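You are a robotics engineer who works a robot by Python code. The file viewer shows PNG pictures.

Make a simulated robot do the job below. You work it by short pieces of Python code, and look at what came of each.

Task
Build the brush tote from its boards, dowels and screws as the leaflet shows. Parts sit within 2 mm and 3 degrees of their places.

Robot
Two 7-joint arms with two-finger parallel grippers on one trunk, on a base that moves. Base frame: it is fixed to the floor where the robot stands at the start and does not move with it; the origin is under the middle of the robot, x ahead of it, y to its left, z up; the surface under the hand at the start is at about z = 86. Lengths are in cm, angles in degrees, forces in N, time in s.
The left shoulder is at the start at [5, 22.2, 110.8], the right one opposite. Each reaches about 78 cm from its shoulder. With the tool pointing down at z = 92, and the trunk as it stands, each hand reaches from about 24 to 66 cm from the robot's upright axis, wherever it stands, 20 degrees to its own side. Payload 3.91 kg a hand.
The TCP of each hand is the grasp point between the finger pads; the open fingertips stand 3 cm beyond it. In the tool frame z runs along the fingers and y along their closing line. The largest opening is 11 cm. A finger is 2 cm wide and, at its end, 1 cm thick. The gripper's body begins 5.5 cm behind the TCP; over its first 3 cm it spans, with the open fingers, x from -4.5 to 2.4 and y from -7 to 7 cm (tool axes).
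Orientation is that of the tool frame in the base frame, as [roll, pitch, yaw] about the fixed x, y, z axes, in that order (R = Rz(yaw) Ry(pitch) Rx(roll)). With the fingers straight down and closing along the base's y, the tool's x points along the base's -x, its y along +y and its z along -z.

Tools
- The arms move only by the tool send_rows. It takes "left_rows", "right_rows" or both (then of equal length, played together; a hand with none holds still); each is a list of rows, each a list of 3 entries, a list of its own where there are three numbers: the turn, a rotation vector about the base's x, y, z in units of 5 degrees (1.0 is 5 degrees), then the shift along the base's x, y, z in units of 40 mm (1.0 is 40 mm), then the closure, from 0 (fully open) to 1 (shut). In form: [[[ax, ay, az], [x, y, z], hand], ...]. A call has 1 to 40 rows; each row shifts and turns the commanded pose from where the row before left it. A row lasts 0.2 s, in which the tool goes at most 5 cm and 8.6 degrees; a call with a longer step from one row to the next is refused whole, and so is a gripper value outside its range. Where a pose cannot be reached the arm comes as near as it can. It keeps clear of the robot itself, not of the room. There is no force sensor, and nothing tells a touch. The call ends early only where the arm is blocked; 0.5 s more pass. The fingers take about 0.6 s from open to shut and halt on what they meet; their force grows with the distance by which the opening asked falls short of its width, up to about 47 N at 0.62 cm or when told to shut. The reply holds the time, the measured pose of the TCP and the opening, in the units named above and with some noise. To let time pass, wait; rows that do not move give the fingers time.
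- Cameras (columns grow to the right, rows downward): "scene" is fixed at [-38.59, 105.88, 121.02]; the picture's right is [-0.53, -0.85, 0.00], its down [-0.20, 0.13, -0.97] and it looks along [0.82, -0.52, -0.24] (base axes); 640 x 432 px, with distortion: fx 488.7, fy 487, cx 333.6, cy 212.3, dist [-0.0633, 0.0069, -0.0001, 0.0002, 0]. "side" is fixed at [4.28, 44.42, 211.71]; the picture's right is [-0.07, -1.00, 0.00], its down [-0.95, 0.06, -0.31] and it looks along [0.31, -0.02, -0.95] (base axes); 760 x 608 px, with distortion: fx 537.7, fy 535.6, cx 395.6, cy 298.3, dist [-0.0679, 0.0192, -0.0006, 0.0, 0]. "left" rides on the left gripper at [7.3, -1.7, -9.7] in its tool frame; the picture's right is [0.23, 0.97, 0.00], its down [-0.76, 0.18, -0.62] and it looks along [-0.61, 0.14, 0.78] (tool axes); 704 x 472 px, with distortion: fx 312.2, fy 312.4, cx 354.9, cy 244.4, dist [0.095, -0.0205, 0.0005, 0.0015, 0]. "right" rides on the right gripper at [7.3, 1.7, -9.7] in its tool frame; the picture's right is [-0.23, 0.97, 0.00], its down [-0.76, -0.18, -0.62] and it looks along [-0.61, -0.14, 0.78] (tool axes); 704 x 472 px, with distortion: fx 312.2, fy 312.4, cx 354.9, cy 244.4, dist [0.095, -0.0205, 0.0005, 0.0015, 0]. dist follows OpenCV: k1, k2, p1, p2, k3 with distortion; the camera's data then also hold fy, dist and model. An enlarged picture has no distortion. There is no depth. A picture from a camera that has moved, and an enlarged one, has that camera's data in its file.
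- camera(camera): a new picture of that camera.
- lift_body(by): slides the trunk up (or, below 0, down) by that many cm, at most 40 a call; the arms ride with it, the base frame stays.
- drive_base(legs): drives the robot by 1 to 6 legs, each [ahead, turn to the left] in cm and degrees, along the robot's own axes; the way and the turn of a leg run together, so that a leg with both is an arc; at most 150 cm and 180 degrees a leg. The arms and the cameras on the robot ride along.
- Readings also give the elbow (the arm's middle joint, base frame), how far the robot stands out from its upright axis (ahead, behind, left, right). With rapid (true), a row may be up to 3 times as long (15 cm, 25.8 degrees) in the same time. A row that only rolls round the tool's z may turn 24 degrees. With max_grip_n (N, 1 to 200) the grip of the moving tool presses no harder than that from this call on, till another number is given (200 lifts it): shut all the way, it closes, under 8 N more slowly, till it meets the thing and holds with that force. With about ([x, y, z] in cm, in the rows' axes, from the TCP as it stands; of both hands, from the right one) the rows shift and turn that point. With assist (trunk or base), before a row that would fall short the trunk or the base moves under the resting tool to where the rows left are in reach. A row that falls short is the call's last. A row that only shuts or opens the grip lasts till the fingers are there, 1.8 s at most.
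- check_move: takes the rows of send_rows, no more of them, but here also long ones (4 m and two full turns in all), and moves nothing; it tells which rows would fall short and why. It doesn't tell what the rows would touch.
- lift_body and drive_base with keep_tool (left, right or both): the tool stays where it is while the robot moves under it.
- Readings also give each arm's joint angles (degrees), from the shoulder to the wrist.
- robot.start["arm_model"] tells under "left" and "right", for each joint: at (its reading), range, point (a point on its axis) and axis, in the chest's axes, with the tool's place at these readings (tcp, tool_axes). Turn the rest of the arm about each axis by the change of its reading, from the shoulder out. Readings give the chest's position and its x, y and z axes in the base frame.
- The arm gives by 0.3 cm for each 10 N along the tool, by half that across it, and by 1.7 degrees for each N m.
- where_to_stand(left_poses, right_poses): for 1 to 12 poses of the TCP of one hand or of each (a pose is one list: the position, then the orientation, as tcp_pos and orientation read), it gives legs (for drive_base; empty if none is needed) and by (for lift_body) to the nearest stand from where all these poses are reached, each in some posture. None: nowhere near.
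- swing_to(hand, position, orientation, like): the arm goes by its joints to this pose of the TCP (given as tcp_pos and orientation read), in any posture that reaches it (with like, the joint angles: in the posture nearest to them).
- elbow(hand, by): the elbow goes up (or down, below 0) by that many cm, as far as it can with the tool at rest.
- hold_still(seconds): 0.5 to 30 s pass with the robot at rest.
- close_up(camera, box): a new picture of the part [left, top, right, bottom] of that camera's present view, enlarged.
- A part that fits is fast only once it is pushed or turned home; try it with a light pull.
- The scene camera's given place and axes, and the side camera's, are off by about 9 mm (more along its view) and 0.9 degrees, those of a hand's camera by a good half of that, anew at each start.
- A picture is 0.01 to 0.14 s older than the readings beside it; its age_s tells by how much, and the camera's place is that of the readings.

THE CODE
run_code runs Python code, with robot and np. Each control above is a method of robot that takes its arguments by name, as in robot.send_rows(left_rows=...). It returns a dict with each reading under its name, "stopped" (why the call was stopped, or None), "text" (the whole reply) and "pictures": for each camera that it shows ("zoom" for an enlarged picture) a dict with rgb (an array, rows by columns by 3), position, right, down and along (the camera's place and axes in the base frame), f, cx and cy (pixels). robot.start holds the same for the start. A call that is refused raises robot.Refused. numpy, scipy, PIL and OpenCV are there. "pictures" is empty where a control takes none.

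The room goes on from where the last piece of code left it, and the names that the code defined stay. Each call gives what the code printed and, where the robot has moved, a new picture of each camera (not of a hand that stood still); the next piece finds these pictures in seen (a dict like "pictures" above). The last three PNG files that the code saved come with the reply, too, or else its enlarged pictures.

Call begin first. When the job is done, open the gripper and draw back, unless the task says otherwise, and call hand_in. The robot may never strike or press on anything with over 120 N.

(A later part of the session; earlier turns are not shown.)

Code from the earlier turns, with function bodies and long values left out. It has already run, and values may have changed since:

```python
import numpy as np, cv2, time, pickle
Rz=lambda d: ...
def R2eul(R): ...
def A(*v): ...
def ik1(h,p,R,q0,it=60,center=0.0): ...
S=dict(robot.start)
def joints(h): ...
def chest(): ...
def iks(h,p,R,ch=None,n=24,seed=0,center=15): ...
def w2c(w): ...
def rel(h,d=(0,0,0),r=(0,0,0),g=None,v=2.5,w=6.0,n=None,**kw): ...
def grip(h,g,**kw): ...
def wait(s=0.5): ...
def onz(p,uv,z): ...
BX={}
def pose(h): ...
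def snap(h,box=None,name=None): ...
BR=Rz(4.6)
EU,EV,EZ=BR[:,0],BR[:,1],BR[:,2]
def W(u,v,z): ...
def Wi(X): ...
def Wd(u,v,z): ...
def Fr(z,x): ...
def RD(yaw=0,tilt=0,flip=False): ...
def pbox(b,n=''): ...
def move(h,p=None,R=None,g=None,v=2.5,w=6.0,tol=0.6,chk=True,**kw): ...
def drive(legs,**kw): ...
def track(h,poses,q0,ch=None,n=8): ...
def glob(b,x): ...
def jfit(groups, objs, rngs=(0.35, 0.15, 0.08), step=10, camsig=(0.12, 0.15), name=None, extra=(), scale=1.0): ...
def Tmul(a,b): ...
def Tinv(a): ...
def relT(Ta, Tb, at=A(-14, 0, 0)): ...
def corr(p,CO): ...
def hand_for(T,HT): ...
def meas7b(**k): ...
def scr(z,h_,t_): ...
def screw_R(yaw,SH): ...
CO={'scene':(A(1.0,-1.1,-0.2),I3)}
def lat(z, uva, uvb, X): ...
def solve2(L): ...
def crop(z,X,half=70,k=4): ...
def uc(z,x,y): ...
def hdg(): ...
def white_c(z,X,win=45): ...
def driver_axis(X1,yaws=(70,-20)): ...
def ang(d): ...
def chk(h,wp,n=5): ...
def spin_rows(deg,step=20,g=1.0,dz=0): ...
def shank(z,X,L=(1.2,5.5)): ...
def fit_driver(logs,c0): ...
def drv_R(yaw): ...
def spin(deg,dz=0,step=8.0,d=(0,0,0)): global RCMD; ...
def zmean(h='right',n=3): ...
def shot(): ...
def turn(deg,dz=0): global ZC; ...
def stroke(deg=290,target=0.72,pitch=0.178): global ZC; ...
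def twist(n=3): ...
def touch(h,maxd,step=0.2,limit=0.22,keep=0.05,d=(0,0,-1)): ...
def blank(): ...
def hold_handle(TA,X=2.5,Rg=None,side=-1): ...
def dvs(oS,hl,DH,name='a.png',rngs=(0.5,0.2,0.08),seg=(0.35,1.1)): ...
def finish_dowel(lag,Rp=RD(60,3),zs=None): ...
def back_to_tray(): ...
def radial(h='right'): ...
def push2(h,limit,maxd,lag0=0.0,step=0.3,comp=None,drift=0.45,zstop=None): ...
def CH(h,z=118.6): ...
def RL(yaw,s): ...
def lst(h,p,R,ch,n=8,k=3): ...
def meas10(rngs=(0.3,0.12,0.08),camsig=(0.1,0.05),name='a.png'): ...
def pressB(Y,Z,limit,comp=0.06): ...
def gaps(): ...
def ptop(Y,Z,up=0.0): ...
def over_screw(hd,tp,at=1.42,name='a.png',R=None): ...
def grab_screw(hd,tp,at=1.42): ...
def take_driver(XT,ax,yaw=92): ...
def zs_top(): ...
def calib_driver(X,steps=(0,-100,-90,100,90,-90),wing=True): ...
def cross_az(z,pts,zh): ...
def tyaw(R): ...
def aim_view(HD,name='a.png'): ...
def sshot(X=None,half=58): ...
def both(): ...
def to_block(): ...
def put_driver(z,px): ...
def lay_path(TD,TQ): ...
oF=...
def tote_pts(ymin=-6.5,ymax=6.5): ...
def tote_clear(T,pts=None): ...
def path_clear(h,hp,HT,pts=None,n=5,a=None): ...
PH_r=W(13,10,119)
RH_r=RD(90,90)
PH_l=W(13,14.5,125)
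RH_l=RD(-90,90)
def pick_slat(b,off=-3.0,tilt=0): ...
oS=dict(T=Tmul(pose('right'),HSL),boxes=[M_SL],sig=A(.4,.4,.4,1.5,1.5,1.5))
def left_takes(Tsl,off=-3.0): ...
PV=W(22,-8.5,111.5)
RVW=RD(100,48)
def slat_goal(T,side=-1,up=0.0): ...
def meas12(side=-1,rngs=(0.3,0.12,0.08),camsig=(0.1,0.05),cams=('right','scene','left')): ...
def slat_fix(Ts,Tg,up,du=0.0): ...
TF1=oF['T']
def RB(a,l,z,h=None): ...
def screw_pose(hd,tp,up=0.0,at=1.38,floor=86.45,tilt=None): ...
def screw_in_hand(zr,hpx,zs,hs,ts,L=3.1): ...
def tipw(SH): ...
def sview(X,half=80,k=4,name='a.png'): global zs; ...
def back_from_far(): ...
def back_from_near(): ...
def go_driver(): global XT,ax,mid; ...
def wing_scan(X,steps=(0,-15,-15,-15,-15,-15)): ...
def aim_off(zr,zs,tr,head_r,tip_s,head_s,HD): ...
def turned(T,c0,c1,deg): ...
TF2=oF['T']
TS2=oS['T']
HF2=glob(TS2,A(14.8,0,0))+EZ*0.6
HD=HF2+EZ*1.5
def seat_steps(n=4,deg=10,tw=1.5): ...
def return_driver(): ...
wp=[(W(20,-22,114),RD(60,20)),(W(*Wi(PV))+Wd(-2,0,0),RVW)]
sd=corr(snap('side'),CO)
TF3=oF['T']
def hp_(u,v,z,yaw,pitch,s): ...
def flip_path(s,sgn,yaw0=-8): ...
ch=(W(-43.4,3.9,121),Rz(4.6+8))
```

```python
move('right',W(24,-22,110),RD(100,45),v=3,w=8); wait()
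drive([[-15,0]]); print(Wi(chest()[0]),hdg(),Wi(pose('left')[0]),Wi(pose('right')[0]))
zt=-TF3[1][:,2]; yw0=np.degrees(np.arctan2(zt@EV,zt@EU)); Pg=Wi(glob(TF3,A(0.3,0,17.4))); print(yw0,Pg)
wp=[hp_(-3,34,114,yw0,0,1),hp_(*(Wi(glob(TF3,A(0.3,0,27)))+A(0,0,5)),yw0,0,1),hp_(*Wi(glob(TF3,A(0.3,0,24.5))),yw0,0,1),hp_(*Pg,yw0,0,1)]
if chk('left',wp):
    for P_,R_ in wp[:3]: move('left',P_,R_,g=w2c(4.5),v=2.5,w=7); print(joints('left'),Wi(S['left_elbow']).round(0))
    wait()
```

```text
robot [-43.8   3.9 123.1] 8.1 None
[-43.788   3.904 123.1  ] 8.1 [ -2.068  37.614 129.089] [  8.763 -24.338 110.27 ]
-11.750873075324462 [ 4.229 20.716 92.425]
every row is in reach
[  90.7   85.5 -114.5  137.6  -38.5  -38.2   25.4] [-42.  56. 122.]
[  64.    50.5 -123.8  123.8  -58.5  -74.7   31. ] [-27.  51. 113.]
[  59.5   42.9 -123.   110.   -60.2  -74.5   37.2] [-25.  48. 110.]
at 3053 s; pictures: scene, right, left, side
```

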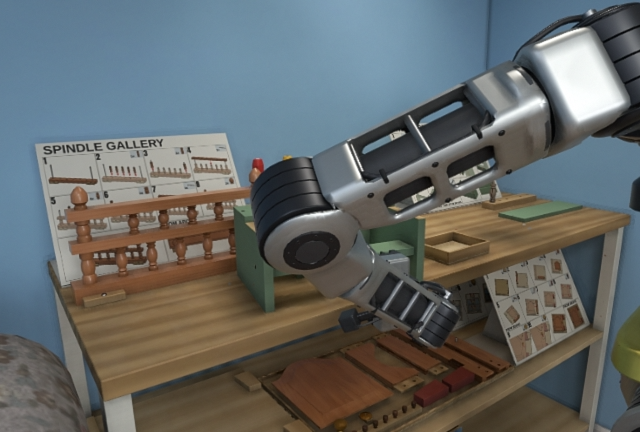

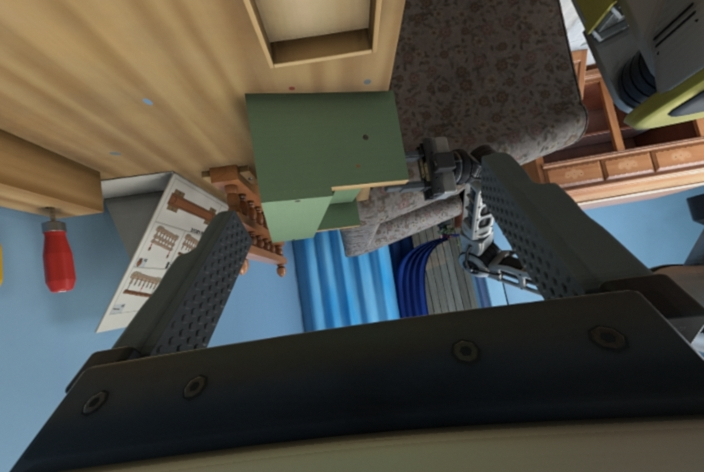

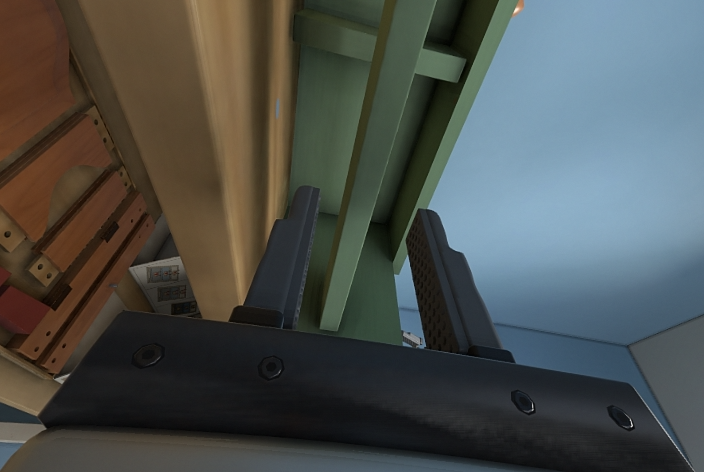

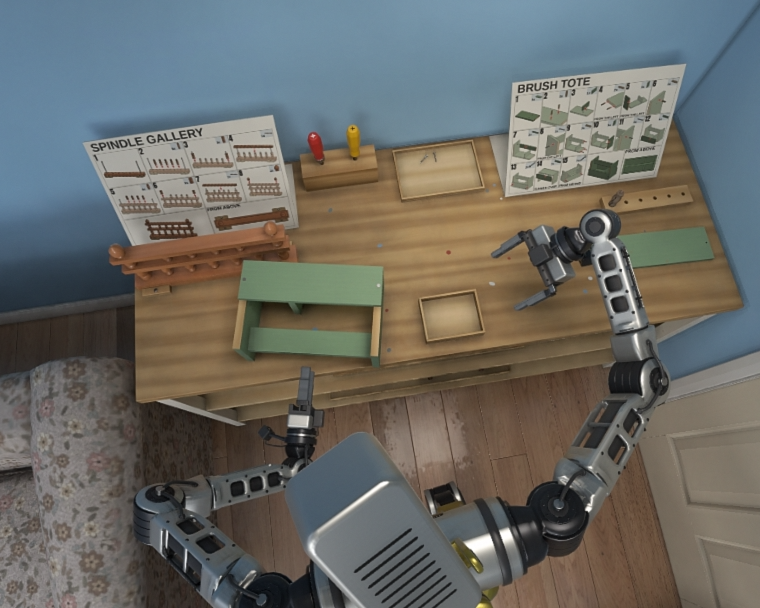

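```python
print({k:(v if k!='T' else '') for k,v in oF.items()}); print(oS.keys(), oS.get('boxes'))
def lfit(o,T,name='a.png',rngs=(0.5,0.2,0.1,0.08),h='left'):
    p=snap(h); Ts,Q=jfit([[p]],[dict(o,T=T,sig=A(.5,.5,.5,1,1,1))],rngs=rngs,camsig=(0.01,0.01),name=name); relT(T,Ts[0],at=A(0,0,15.4)); return Ts[0]
TL=lfit(oF,TF3)
```

```text
{'T': '', 'boxes': [(array([-14.8,   0. ,   9.2]), array([[1., 0., 0.],
       [0., 1., 0.],
       [0., 0., 1.]]), (1.6, 13, 20)), (array([0., 0., 0.]), array([[1., 0., 0.],
       [0., 1., 0.],
       [0., 0., 1.]]), (28, 13, 1.6)), (array([4.8, 0. , 4. ]), array([[1., 0., 0.],
       [0., 1., 0.],
       [0., 0., 1.]]), (1.6, 12.5, 6.4)), (array([ 0.  ,  0.  , 15.42]), array([[1., 0., 0.],
       [0., 1., 0.],
       [0., 0., 1.]]), (28, 1.6, 5.4)), (array([14.8,  0. ,  9.2]), array([[1., 0., 0.],
       [0., 1., 0.],
       [0., 0., 1.]]), (1.6, 13, 20))], 'sig': array([0.3, 0.3, 0.2, 0.1, 0.1, 0.6])}
dict_keys(['T', 'boxes', 'sig']) [(array([0., 0., 0.]), array([[1., 0., 0.],
       [0., 1., 0.],
       [0., 0., 1.]]), (31.2, 9, 1.2))]
  jfit edges 167 pins 0 holes 0 med 0.009 inl 0.86
  off [ 0.725 -0.01   0.273] turn [ 0.39  0.93 -0.39]
at 3053 s; pictures: a.png
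```

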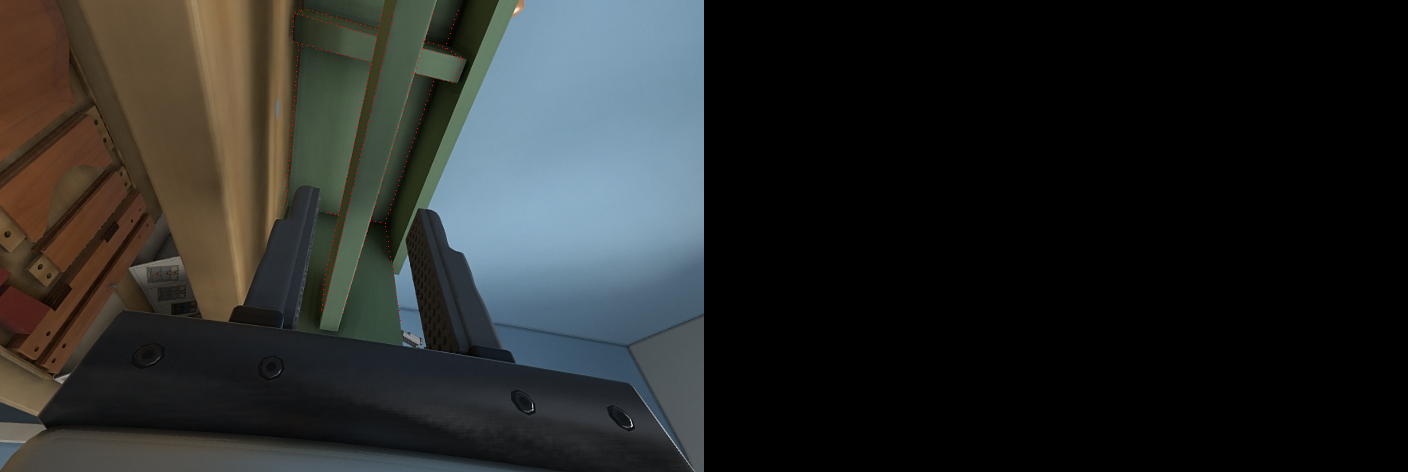

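```python
RSL=np.column_stack([A(1,0,0),A(0,0,1),A(0,-1,0)])
oT=dict(oF,boxes=oF['boxes']+[(A(0,-7.1,3.7),RSL,(31.2,9,1.2))])
Rg=hp_(0,0,0,yw0-0.3,0,1)[1]
move('left',glob(TL,A(0.3,0,20)),Rg,v=1.2); move('left',glob(TL,A(0.3,0,17.4)),Rg,v=0.8); wait()
TL=lfit(oT,TL); e=glob(TL,A(0.3,0,17.4))-pose('left')[0]; print(BR.T@e)
rel('left',A(0,0,np.clip(e[2],-0.4,0.4)),n=1); grip('left',w2c(2.3)); grip('left',1.0,max_grip_n=200); wait(); print(S['left_grip_width'])
HT=Tmul(Tinv(pose('left')),TL)
P,R=pose('left'); move('left',P+Wd(-3,-0.8,0.05),Rz(5)@Rg,v=0.6,w=1); wait(); print(S['left_grip_width'])
TL=lfit(oT,Tmul(pose('left'),HT)); print(Wi(TL[0]))
```

```text
jfit edges 165 pins 0 holes 0 med 0.014 inl 0.88
  off [-0.198 -0.136  0.003] turn [-0.05  0.03  0.91]
[-0.182 -0.22  -0.152]
1.58
1.58
  jfit edges 131 pins 0 holes 0 med 0.014 inl 0.85
  off [ 0.043 -0.009  0.175] turn [0.25 0.38 0.04]
[19.102 17.69  92.366]
at 3061 s; pictures: scene, left, side, a.png
```

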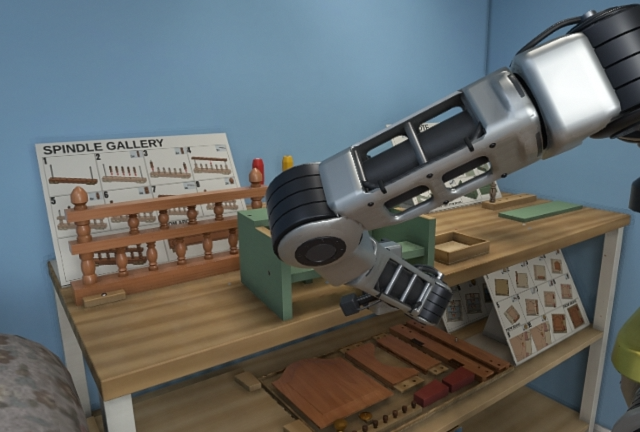

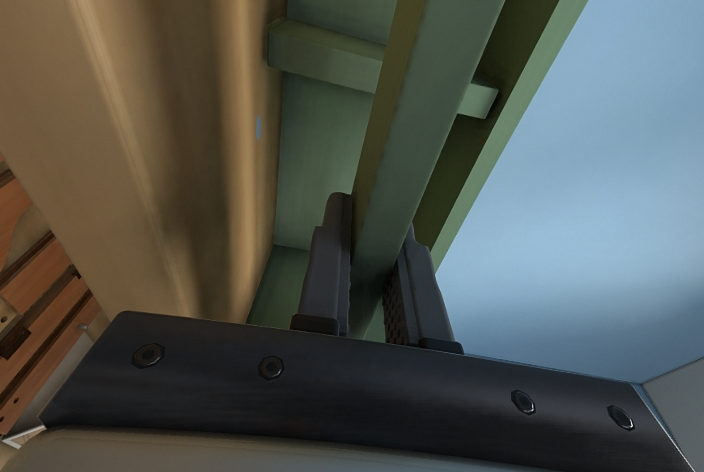

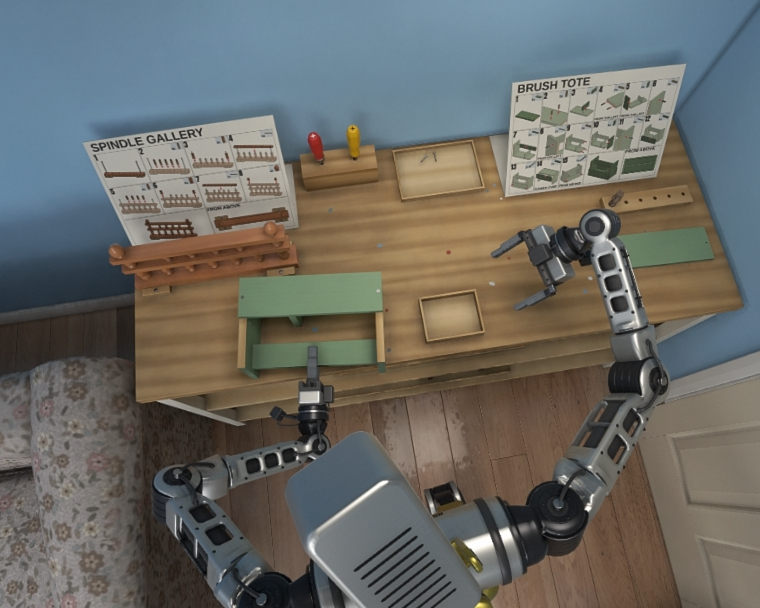

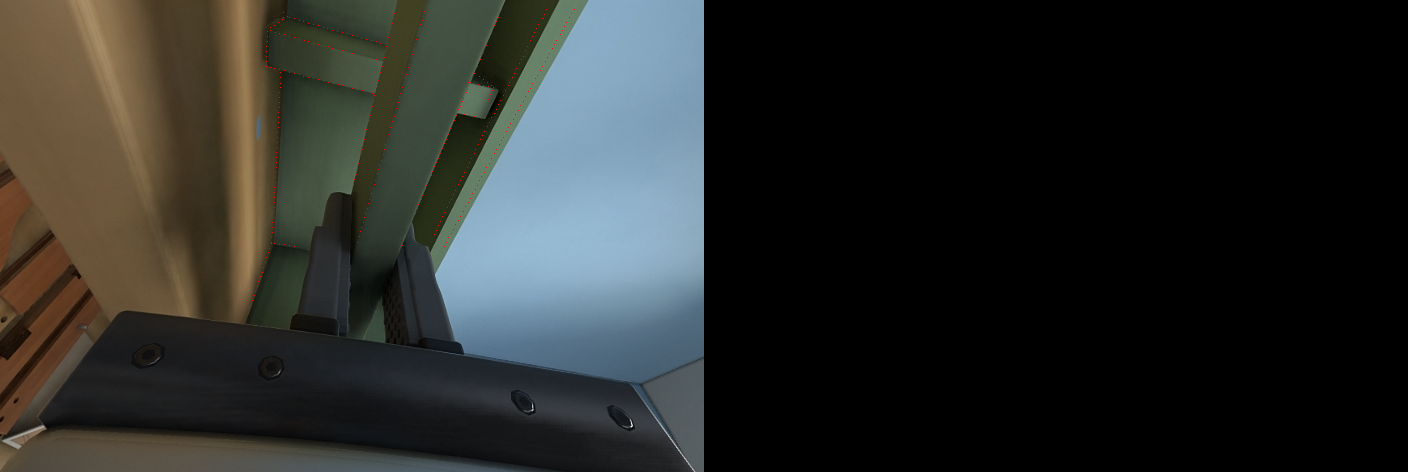

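```python
grip('left',w2c(2.4)); wait(); P,R=pose('left'); rel('left',R[:,2]*1.8,v=0.6); wait()
grip('left',1.0,max_grip_n=200); wait(); print(S['left_grip_width'])
TL=lfit(oT,TL); HT=Tmul(Tinv(pose('left')),TL); print(Tinv(HT)[0])
rel('left',(0,0,2.5),v=0.5); wait(); print(S['left_grip_width'],Wi(pose('left')[0]),BR.T@pose('left')[1][:,2])
TL2=lfit(oT,Tmul(pose('left'),HT)); print(Wi(TL2[0]))
P=Wi(pose('left')[0]); wpF=[hp_(P[0]-0.5,P[1],98,-6,8,1),hp_(2,19.5,104,-4,30,1),hp_(3,19,107.5,0,60,1),hp_(5,19,107.5,0,90,1)]
PTS=tote_pts(-7.7,6.5); print(path_clear('left',wpF,HT,PTS)); chk('left',wpF)
```

```text
1.57
  jfit edges 128 pins 0 holes 0 med 0.013 inl 0.88
  off [-0.191  0.088  0.094] turn [-0.15 -0.19 -0.15]
[ 0.516  0.115 15.34 ]
1.57 [ 3.63  19.797 95.297] [ 0.993 -0.116 -0.005]
  jfit edges 184 pins 0 holes 0 med 0.006 inl 0.95
  off [-0.192 -0.    -0.038] turn [-0.24 -0.9  -0.04]
[18.654 17.765 95.289]
[{'bench': 2.4, 'gallery': 3.4}, {'bench': 2.9, 'gallery': 3.4}, {'bench': 3.3, 'gallery': 4.5}, {'bench': 3.6}]
every row is in reach
at 3069 s; pictures: scene, left, side, a.png
```

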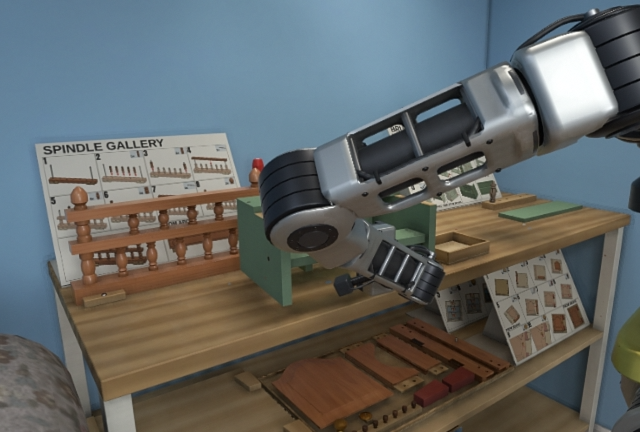

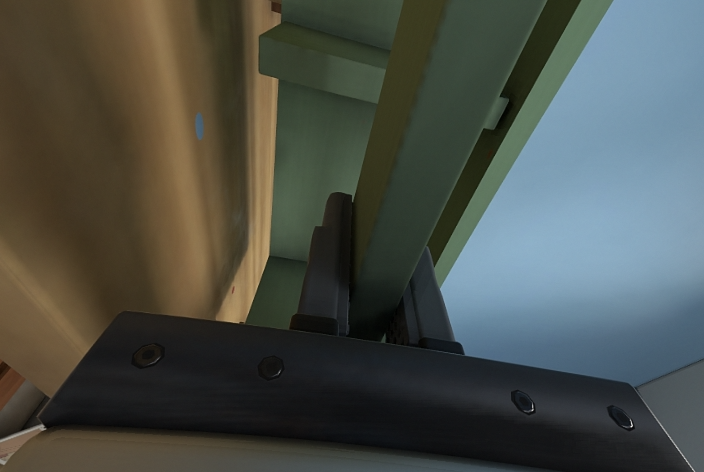

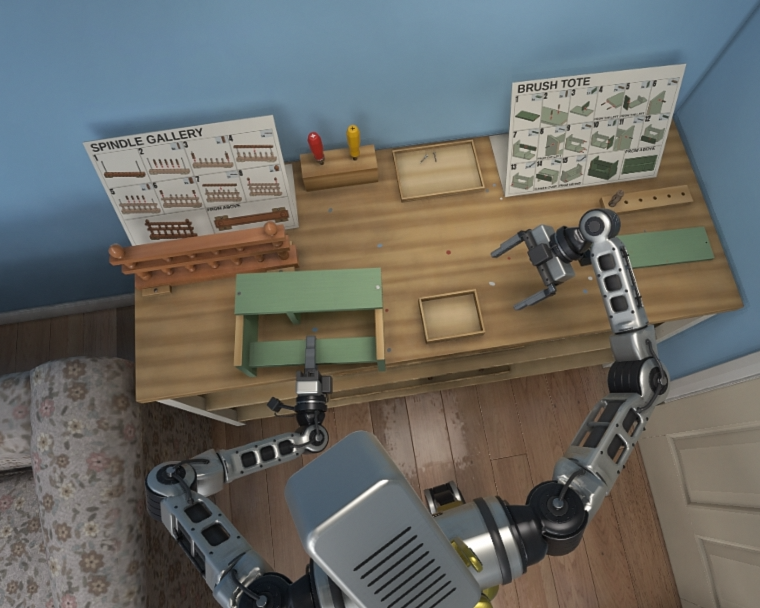

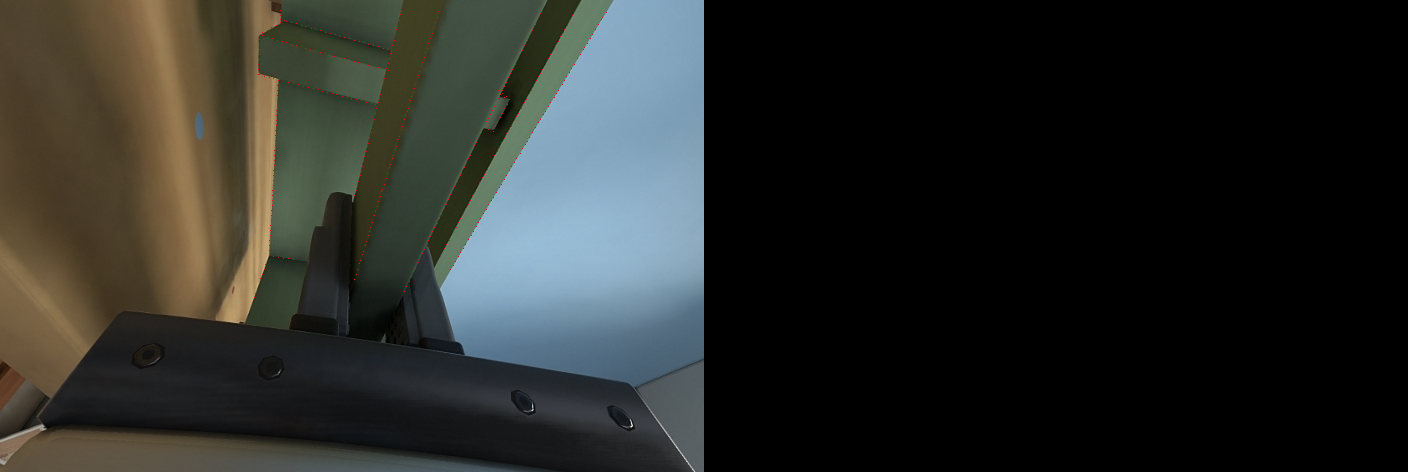

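```python
HT=Tmul(Tinv(pose('left')),TL2)
for P_,R_ in wpF: move('left',P_,R_,v=1.0,w=3); print(S['left_grip_width'],joints('left'))
wait(); TL2=lfit(oT,Tmul(pose('left'),HT)); print(Wi(TL2[0]))
p_,R_=wpF[-1]; wpS=[(p_,Rz(a)@R_) for a in (45,90,135,180)]; print(path_clear('left',wpS,HT,PTS)); chk('left',wpS,n=7)
```

```text
1.57 [  68.2   39.2 -113.8  115.1  -34.3  -71.1   23. ]
1.57 [  85.5   41.2 -106.6  127.6   12.8  -71.8    5.2]
1.57 [ 97.5  34.3 -97.6 112.2  65.4 -74.9 -15.5]
1.57 [ 95.3  21.5 -92.8  79.   95.6 -90.5 -40.9]
  jfit edges 175 pins 0 holes 0 med 0.008 inl 0.97
  off [-0.025 -0.087 -0.056] turn [ 0.14 -0.31  0.15]
[ 5.159 18.731 92.219]
[{'bench': 4.9}, {'gallery': 2.3}, {'gallery': 2.8}, {}]
every row is in reach
at 3080 s; pictures: scene, left, side, a.png
```

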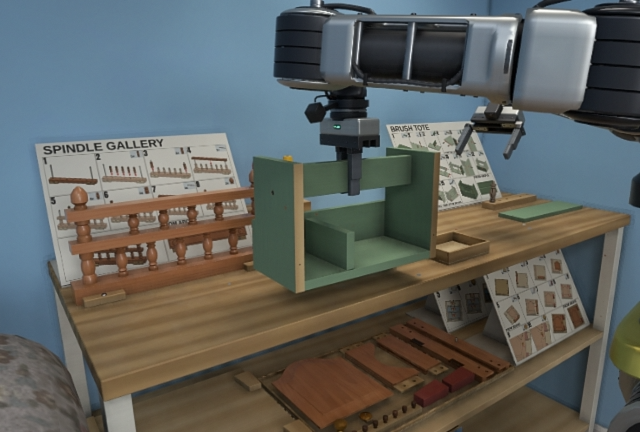

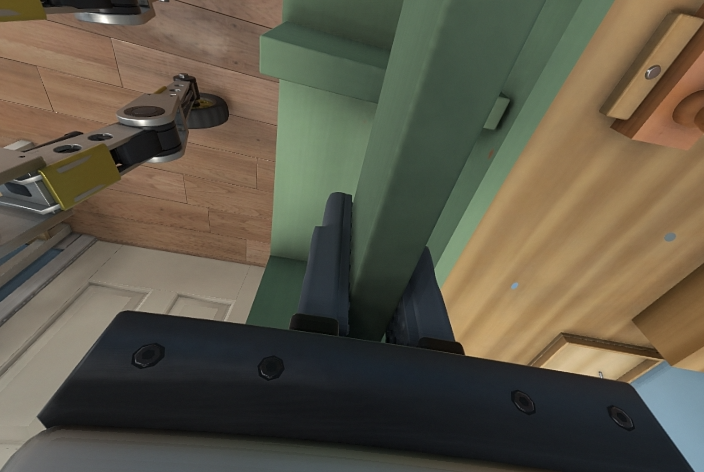

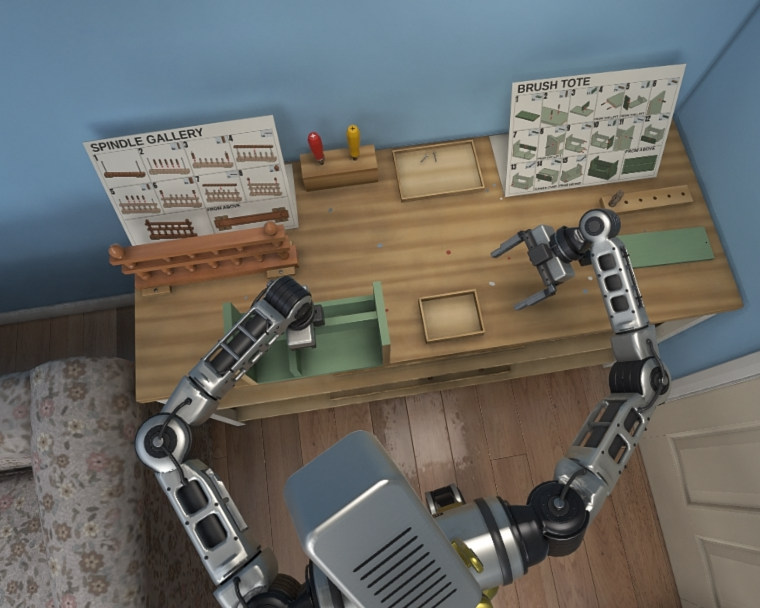

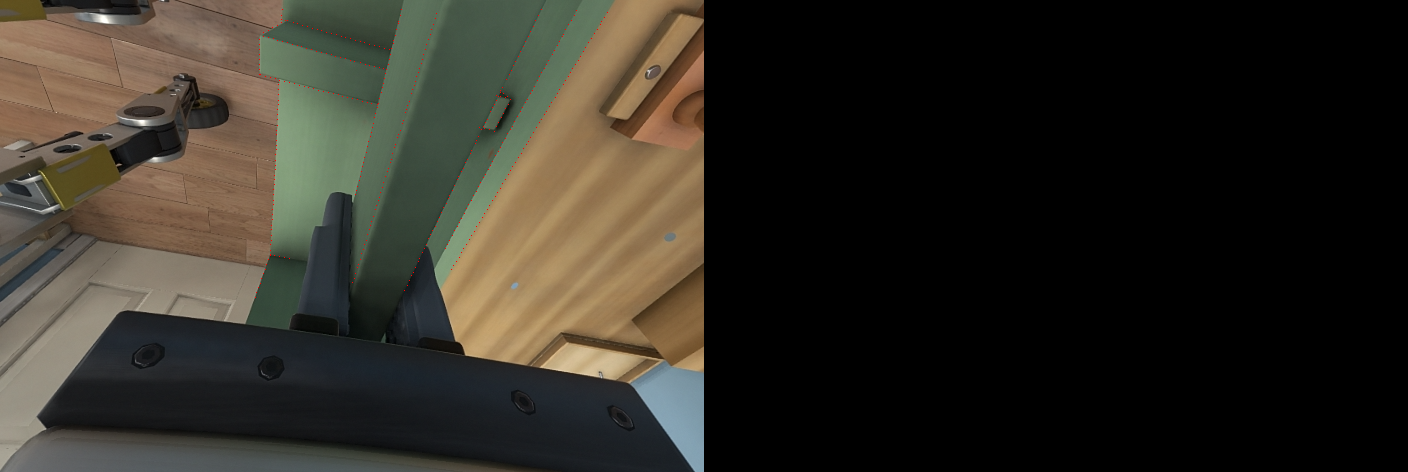

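```python
HT=Tmul(Tinv(pose('left')),TL2)
p_=W(3.5,18,107); move('left',p_,R_,v=1)
for a in (45,90,135,180): move('left',p_,Rz(a)@R_,v=1,w=4)
wait(); print(joints('left'),S['left_grip_width'])
TU=(W(11.5,18,86.95),Rz(4.6)@np.column_stack([A(0,-1,0),A(1,0,0),A(0,0,1)]))
print(BR.T@Tmul(pose('left'),HT)[1])
hp=hand_for(TU,HT); move('left',hp[0]+EZ*3,hp[1],v=1.2,w=2); move('left',hp[0]+EZ*0.6,hp[1],v=0.7); wait()
touch('left',1.5,step=0.15,limit=0.25,keep=0.12); print(Wi(Tmul(pose('left'),HT)[0])); blank()
```

```text
[ 99.7  21.9 -99.7  84.3  99.5 -84.9 143.2] 1.57
[[-0.001  1.     0.002]
 [-1.    -0.001  0.022]
 [ 0.022 -0.002  1.   ]]
touch: sent 1.05 lag 0.37
[11.572 18.245 86.939]
at 3103 s; pictures: scene, left, side, c.png
```

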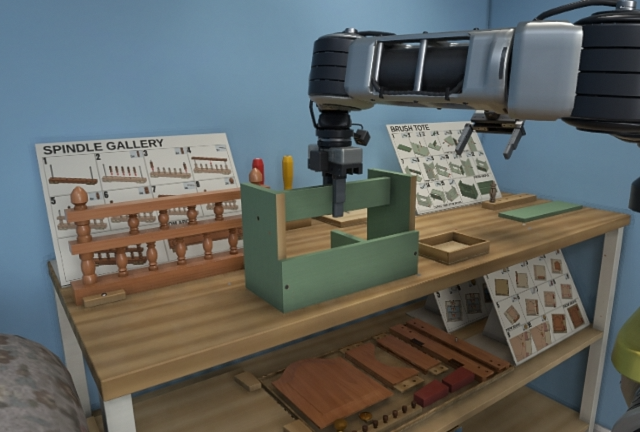

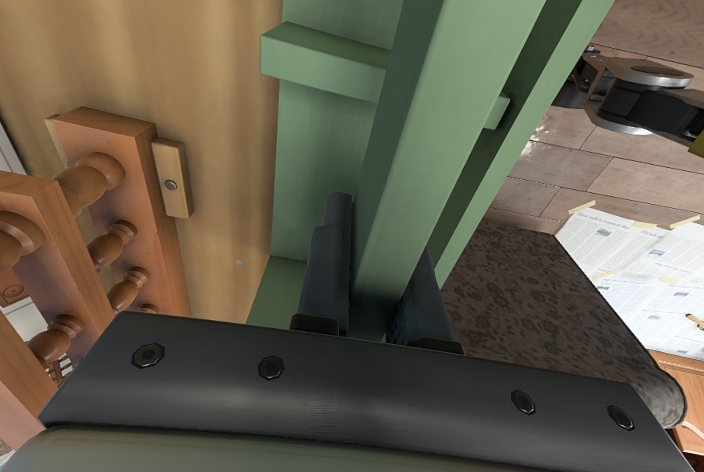

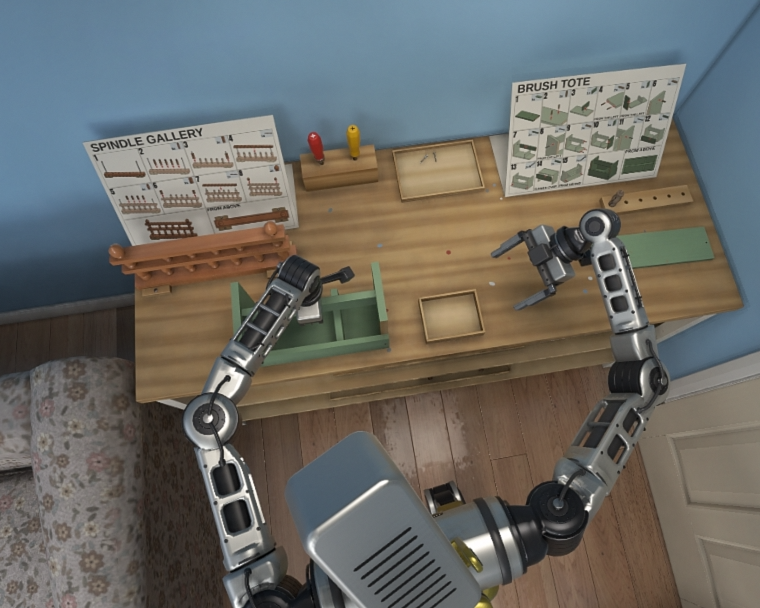

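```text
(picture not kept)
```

```python
TU=Tmul(pose('left'),HT); TU=(W(*Wi(TU[0])[:2],86.95),Rz(4.6)@np.column_stack([A(0,-1,0),A(1,0,0),A(0,0,1)]))
grip('left',w2c(4.0)); wait(); rel('left',(0,0,8),v=1.5); 
Pg=glob(TU,A(0.3,0,15.4)); Rg=hp_(0,0,0,0,90,1)[1]
for a in (135,90,45,0): move('left',Pg+EZ*8,Rz(a)@Rg,v=2,w=8)
wait(); TU=lfit(oT,TU); Pg=glob(TU,A(0.3,0,15.4)); print(Wi(TU[0]),joints('left'))
move('left',Pg,Rg,v=1.2); wait(); TU=lfit(oT,TU); e=glob(TU,A(0.3,0,15.4))-pose('left')[0]; print(BR.T@e)
rel('left',EU*np.clip(e@EU,-0.4,0.4),n=1); grip('left',w2c(2.3)); grip('left',1.0,max_grip_n=200); wait(); print(S['left_grip_width'])
TU=lfit(oT,TU); HT=Tmul(Tinv(pose('left')),TU); print(Tinv(HT)[0])
```

```text
jfit edges 214 pins 0 holes 0 med 0.021 inl 0.86
  off [-0.173 -0.177 -0.116] turn [ 0.38  0.16 -0.31]
[11.356 18.17  86.834] [ 98.4   7.9 -91.6  51.3  96.5 -95.  -54.9]
  jfit edges 178 pins 0 holes 0 med 0.011 inl 0.90
  off [ 0.03  -0.101 -0.041] turn [-0.13 -0.21  0.08]
[-0.076 -0.056 -0.037]
1.58
  jfit edges 179 pins 0 holes 0 med 0.012 inl 0.89
  off [-0.038  0.061 -0.012] turn [ 0.2   0.02 -0.1 ]
[ 0.185 -0.011 15.437]
at 3120 s; pictures: scene, left, side, a.png
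```

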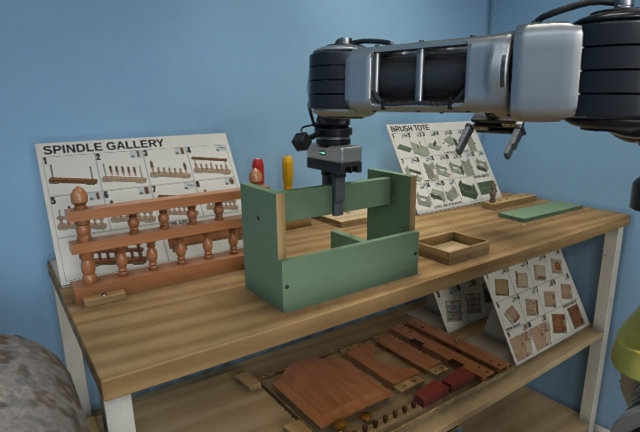

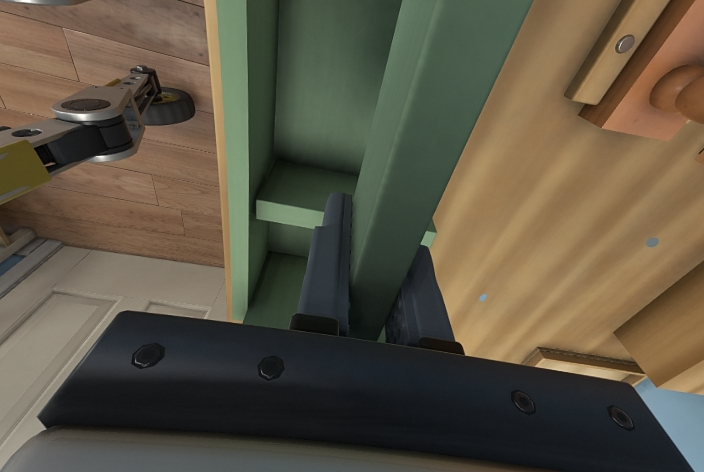

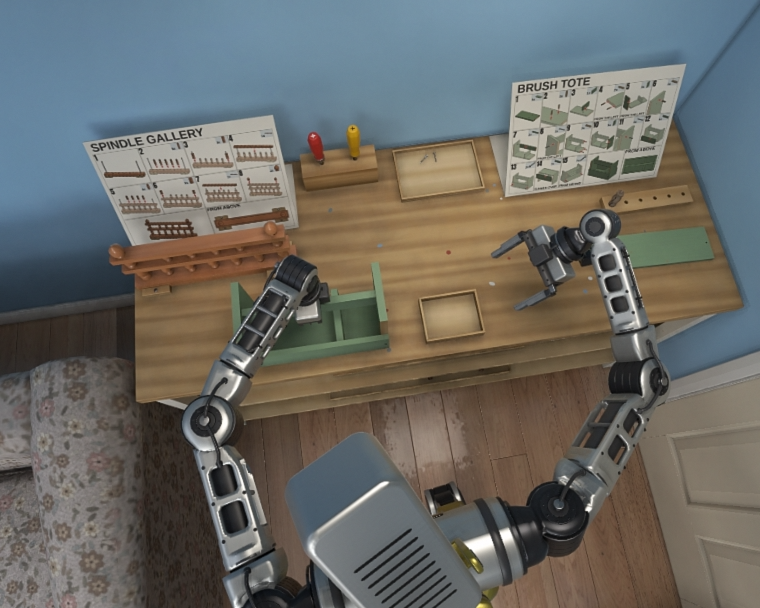

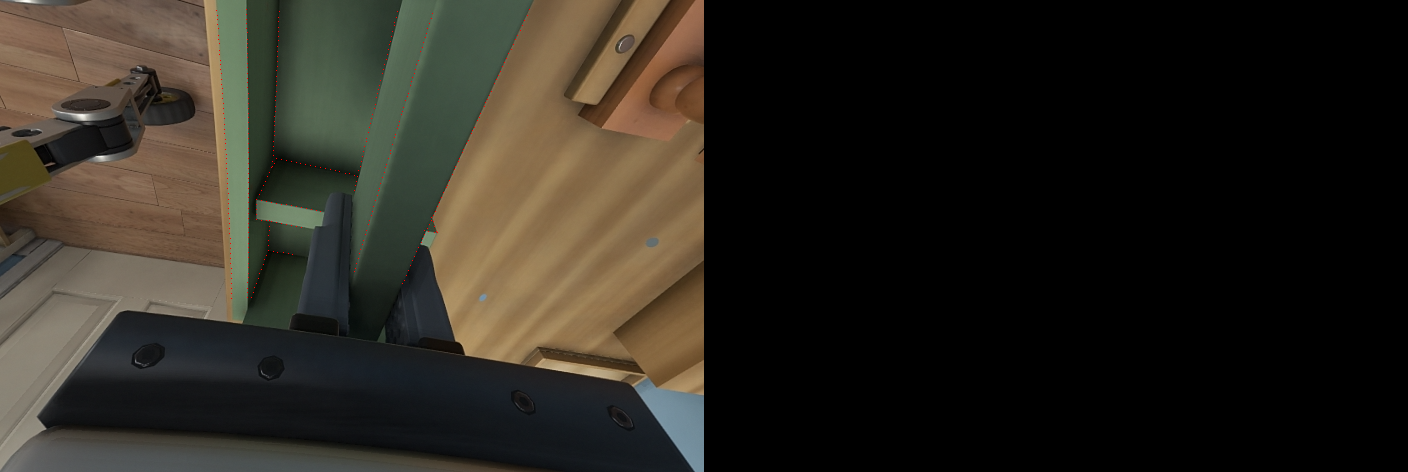

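```python
TQ2=(W(19.0,17,93.85),Rz(4.6)@np.column_stack([A(0,-1,0),A(0,0,1),A(-1,0,0)])); print(np.linalg.det(TQ2[1]))
hq=hand_for(TQ2,HT)
wpF=[(pose('left')[0]+EZ*3,Rg),hp_(5,18.5,107.5,0,90,1),hp_(3,18.5,107.5,0,60,1),hp_(2,18,105,0,30,1),hp_(3.2,17,99.5,0,8,1),(hq[0]+EZ*1.2,hq[1])]
print(path_clear('left',wpF,HT,PTS))
if chk('left',wpF):
    for P_,R_ in wpF: move('left',P_,R_,v=1.0,w=3); print(S['left_grip_width'],joints('left'))
    wait(); T_=lfit(oT,Tmul(pose('left'),HT)); print(Wi(T_[0]),BR.T@T_[1])
```

```text
1.0
[{'bench': 0.2}, {'bench': 3.0}, {'bench': 3.2}, {'bench': 2.9}, {'bench': 3.2, 'gallery': 4.8}, {'bench': 1.1, 'gallery': 4.9}]
every row is in reach
1.58 [ 92.2   9.1 -92.3  53.9  93.1 -90.2 -53.2]
1.58 [ 94.4  21.3 -90.9  79.8  94.  -91.6 -39.8]
1.58 [ 94.6  33.5 -94.5 112.1  64.6 -77.5 -16.4]
1.58 [  85.    35.7 -104.6  126.3   14.9  -79.4    7.6]
1.58 [  70.7   29.4 -115.6  114.1  -25.2  -83.9   21.6]
1.58 [  62.9   25.5 -118.8  101.2  -40.4  -84.8   31.2]
  jfit edges 144 pins 0 holes 0 med 0.006 inl 0.90
  off [-0.047  0.062  0.012] turn [-0.03  0.55 -0.2 ]
[18.879 17.225 94.87 ] [[-0.002  0.011 -1.   ]
 [-1.     0.004  0.002]
 [ 0.004  1.     0.011]]
at 3136 s; pictures: scene, left, side, a.png
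```

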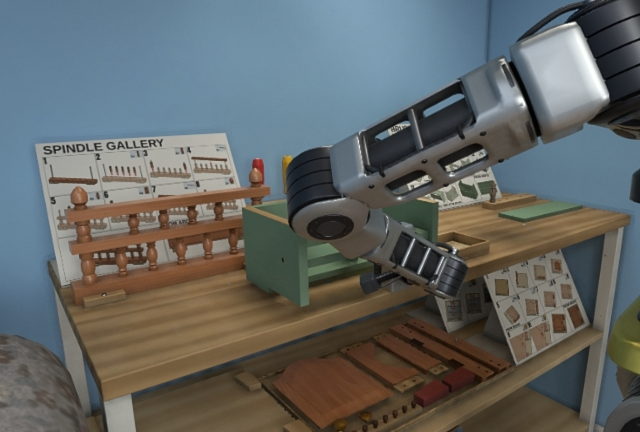

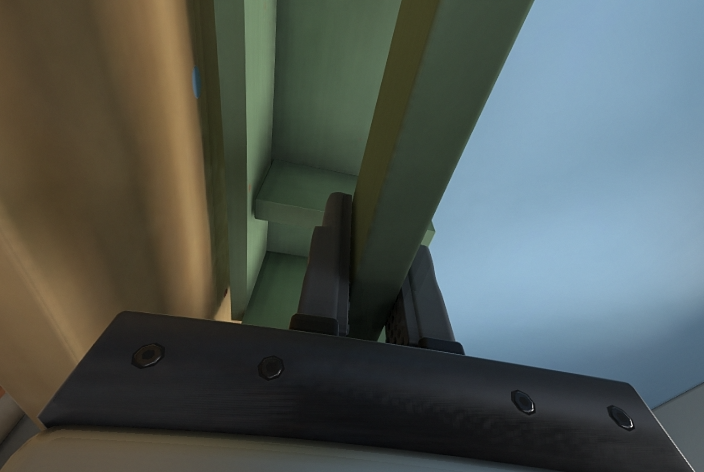

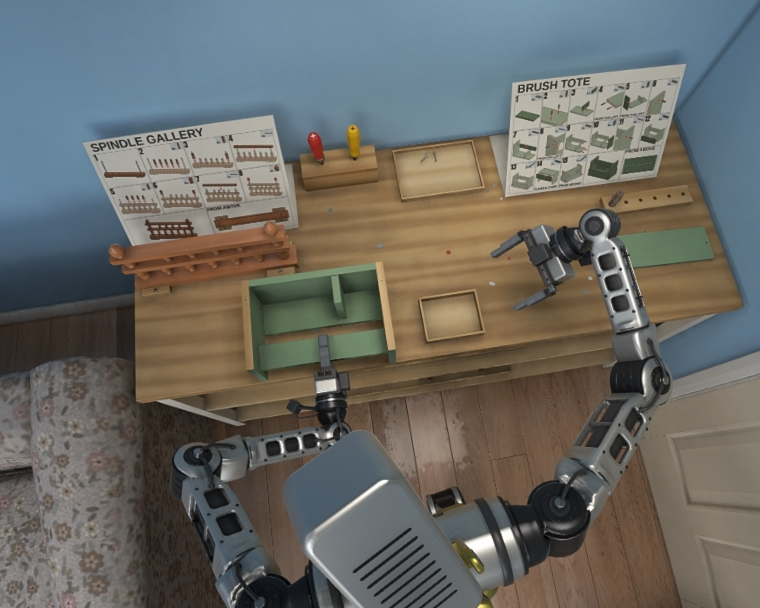

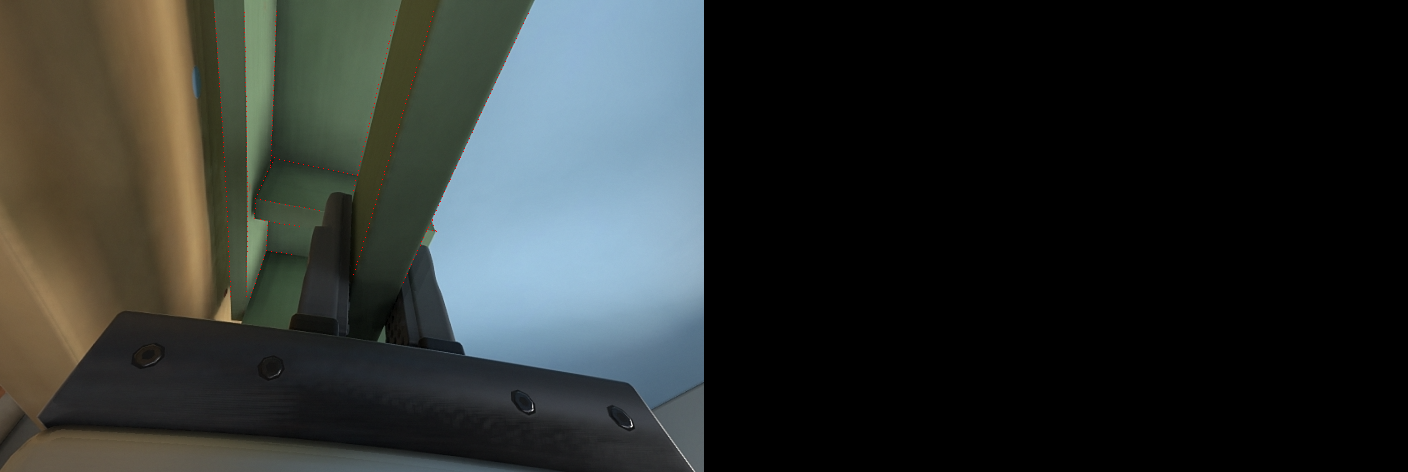

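```python
HT=Tmul(Tinv(pose('left')),T_); zh=glob(T_,A(0,0,15.4))[2]; print(zh)
rel('left',(0,0,-(zh-94.1)),v=0.4); wait(); print(Wi(Tmul(pose('left'),HT)[0]))
zh=glob(Tmul(pose('left'),HT),A(0,0,15.4))[2]; rel('left',(0,0,-(zh-93.78)),n=3); wait(); print(zh,glob(Tmul(pose('left'),HT),A(0,0,15.4))[2],BR.T@pose('left')[1][:,2])
Tb=Tmul(pose('left'),HT); grip('left',w2c(2.0)); grip('left',w2c(4.0)); wait(); TQ2=lfit(oT,Tb); print(Wi(TQ2[0]),BR.T@TQ2[1])
rel('left',-EU*8,v=1.2); wait()
```

```text
95.04494984897028
[19.022 17.263 94.082]
94.04430834606939 93.87467452614969 [ 1.    -0.01   0.021]
  jfit edges 175 pins 0 holes 0 med 0.017 inl 0.82
  off [ 0.072  0.098 -0.068] turn [ 0.36  0.48 -0.56]
[18.934 17.019 93.714] [[-0.012  0.006 -1.   ]
 [-1.    -0.002  0.012]
 [-0.002  1.     0.006]]
at 3145 s; pictures: scene, left, side, a.png
```

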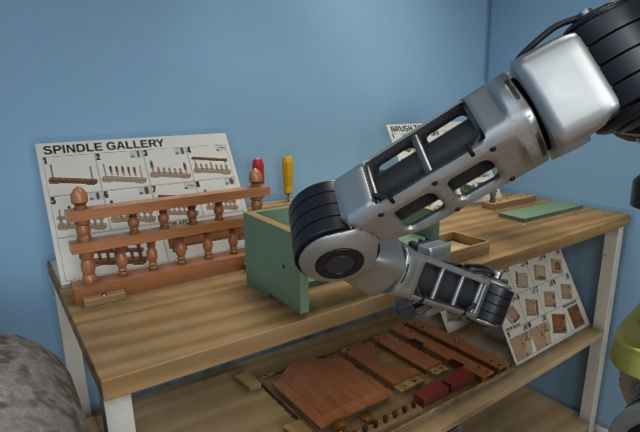

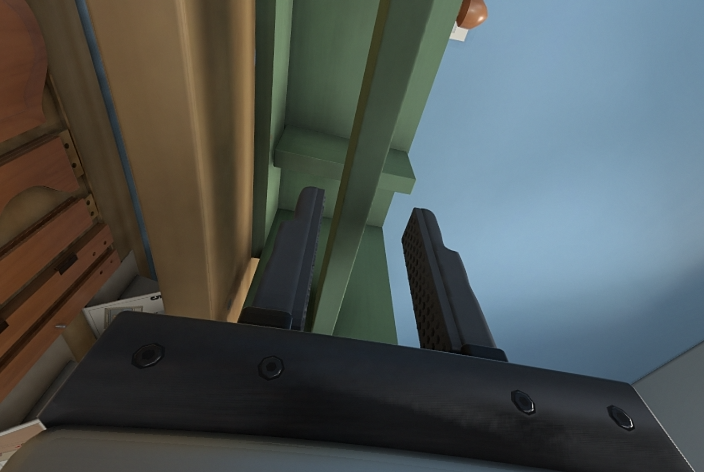

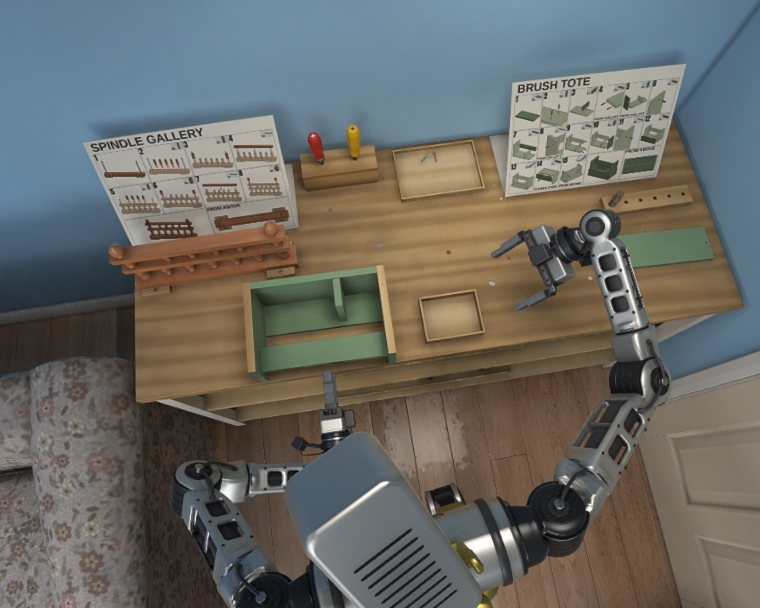

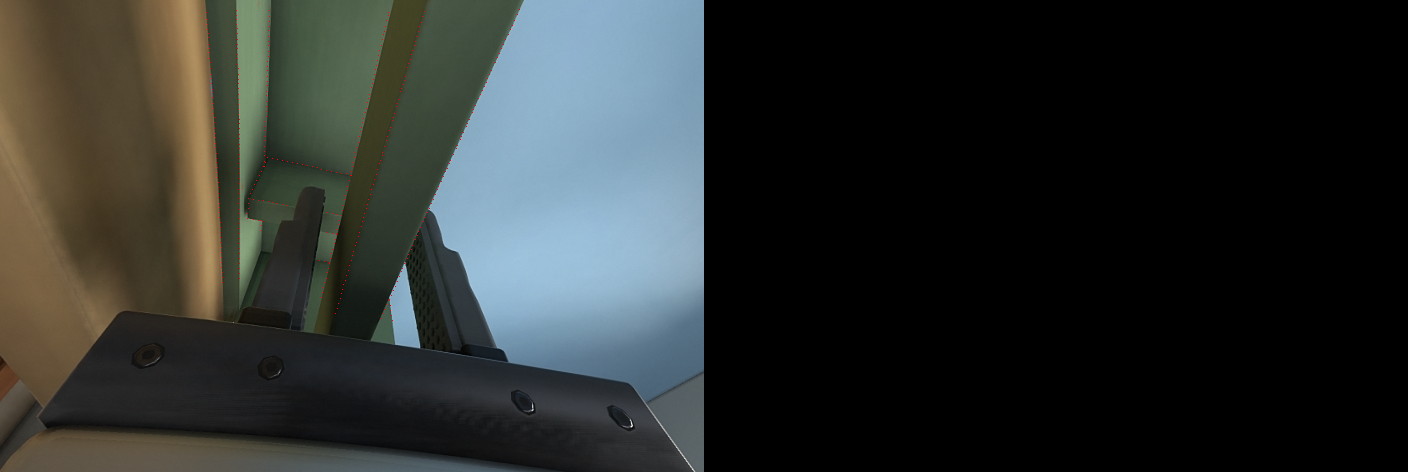

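```python
wp=[hp_(-5,24,104,-3,0,1),hp_(-4,34,114,-8,0,1),(W(-4,40,124),RD(0,80))]
assert chk('left',wp)
for P_,R_ in wp: move('left',P_,R_,g=0.0,v=3,w=8)
wait(); print(joints('left'))
drive([[15.2,0]]); print(Wi(chest()[0]),hdg())
pbox(BX['slat2']); print(Wi(PH_r),R2eul(BR.T@RH_r),Wi(PH_l),R2eul(BR.T@RH_l))
for hd_ in (10,20,30):
    for v_ in (-55,-58):
        print(hd_,v_,lst('right',W(18.3,v_,89.3),RD(90,0),CH(hd_,119),n=6,k=1),lst('right',W(18.3,v_,89.3),RD(-90,12),CH(hd_,119),n=6,k=1))
```

```text
every row is in reach
[103.3  94.8 -91.4 140.3  33.9 -41.6  65.1]
robot [-28.7   6.  122.8] 8.4 None
[-28.662   5.988 122.77 ] 8.4
 c [ 18.33 -67.33  86.71] X [-0.04  -0.999  0.   ] Y [ 0.999 -0.04   0.   ] Z [0. 0. 1.] [31.18  9.05  1.02]
[ 13.  10. 119.] [-90.  90.   0.] [ 13.   14.5 125. ] [90. 90.  0.]
10 -55 [(38, [71, 75, -90, 41, -79, 74, 64], [-6, -41, 116])] [(45, [77, 25, 98, 56, -85, -70, 19], [8, -25, 113])]
10 -58 [(15, [60, 64, -50, 18, -106, 82, 51], [-2, -38, 113])] [(42, [75, 32, 97, 45, -84, -71, 23], [6, -28, 112])]
20 -55 [(44, [33, 90, -64, 47, 113, -68, -118], [-5, -41, 118])] [(42, [77, 36, 104, 61, -86, -68, 12], [11, -24, 113])]
20 -58 [(27, [32, 83, -52, 29, 104, -75, -128], [-3, -39, 115])] [(43, [73, 43, 103, 50, -85, -70, 15], [9, -27, 113])]
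30 -55 [(44, [43, 101, -99, 47, -40, 60, 51], [-1, -38, 121])] [(41, [37, 106, -92, 62, 121, -48, 69], [-2, -38, 124])]
30 -58 [(25, [-35, 73, 48, 28, -107, 83, 48], [-1, -37, 112])] [(38, [44, 102, -99, 50, 125, -52, 61], [-1, -38, 122])]
at 3153 s; pictures: scene, right, left, side
```

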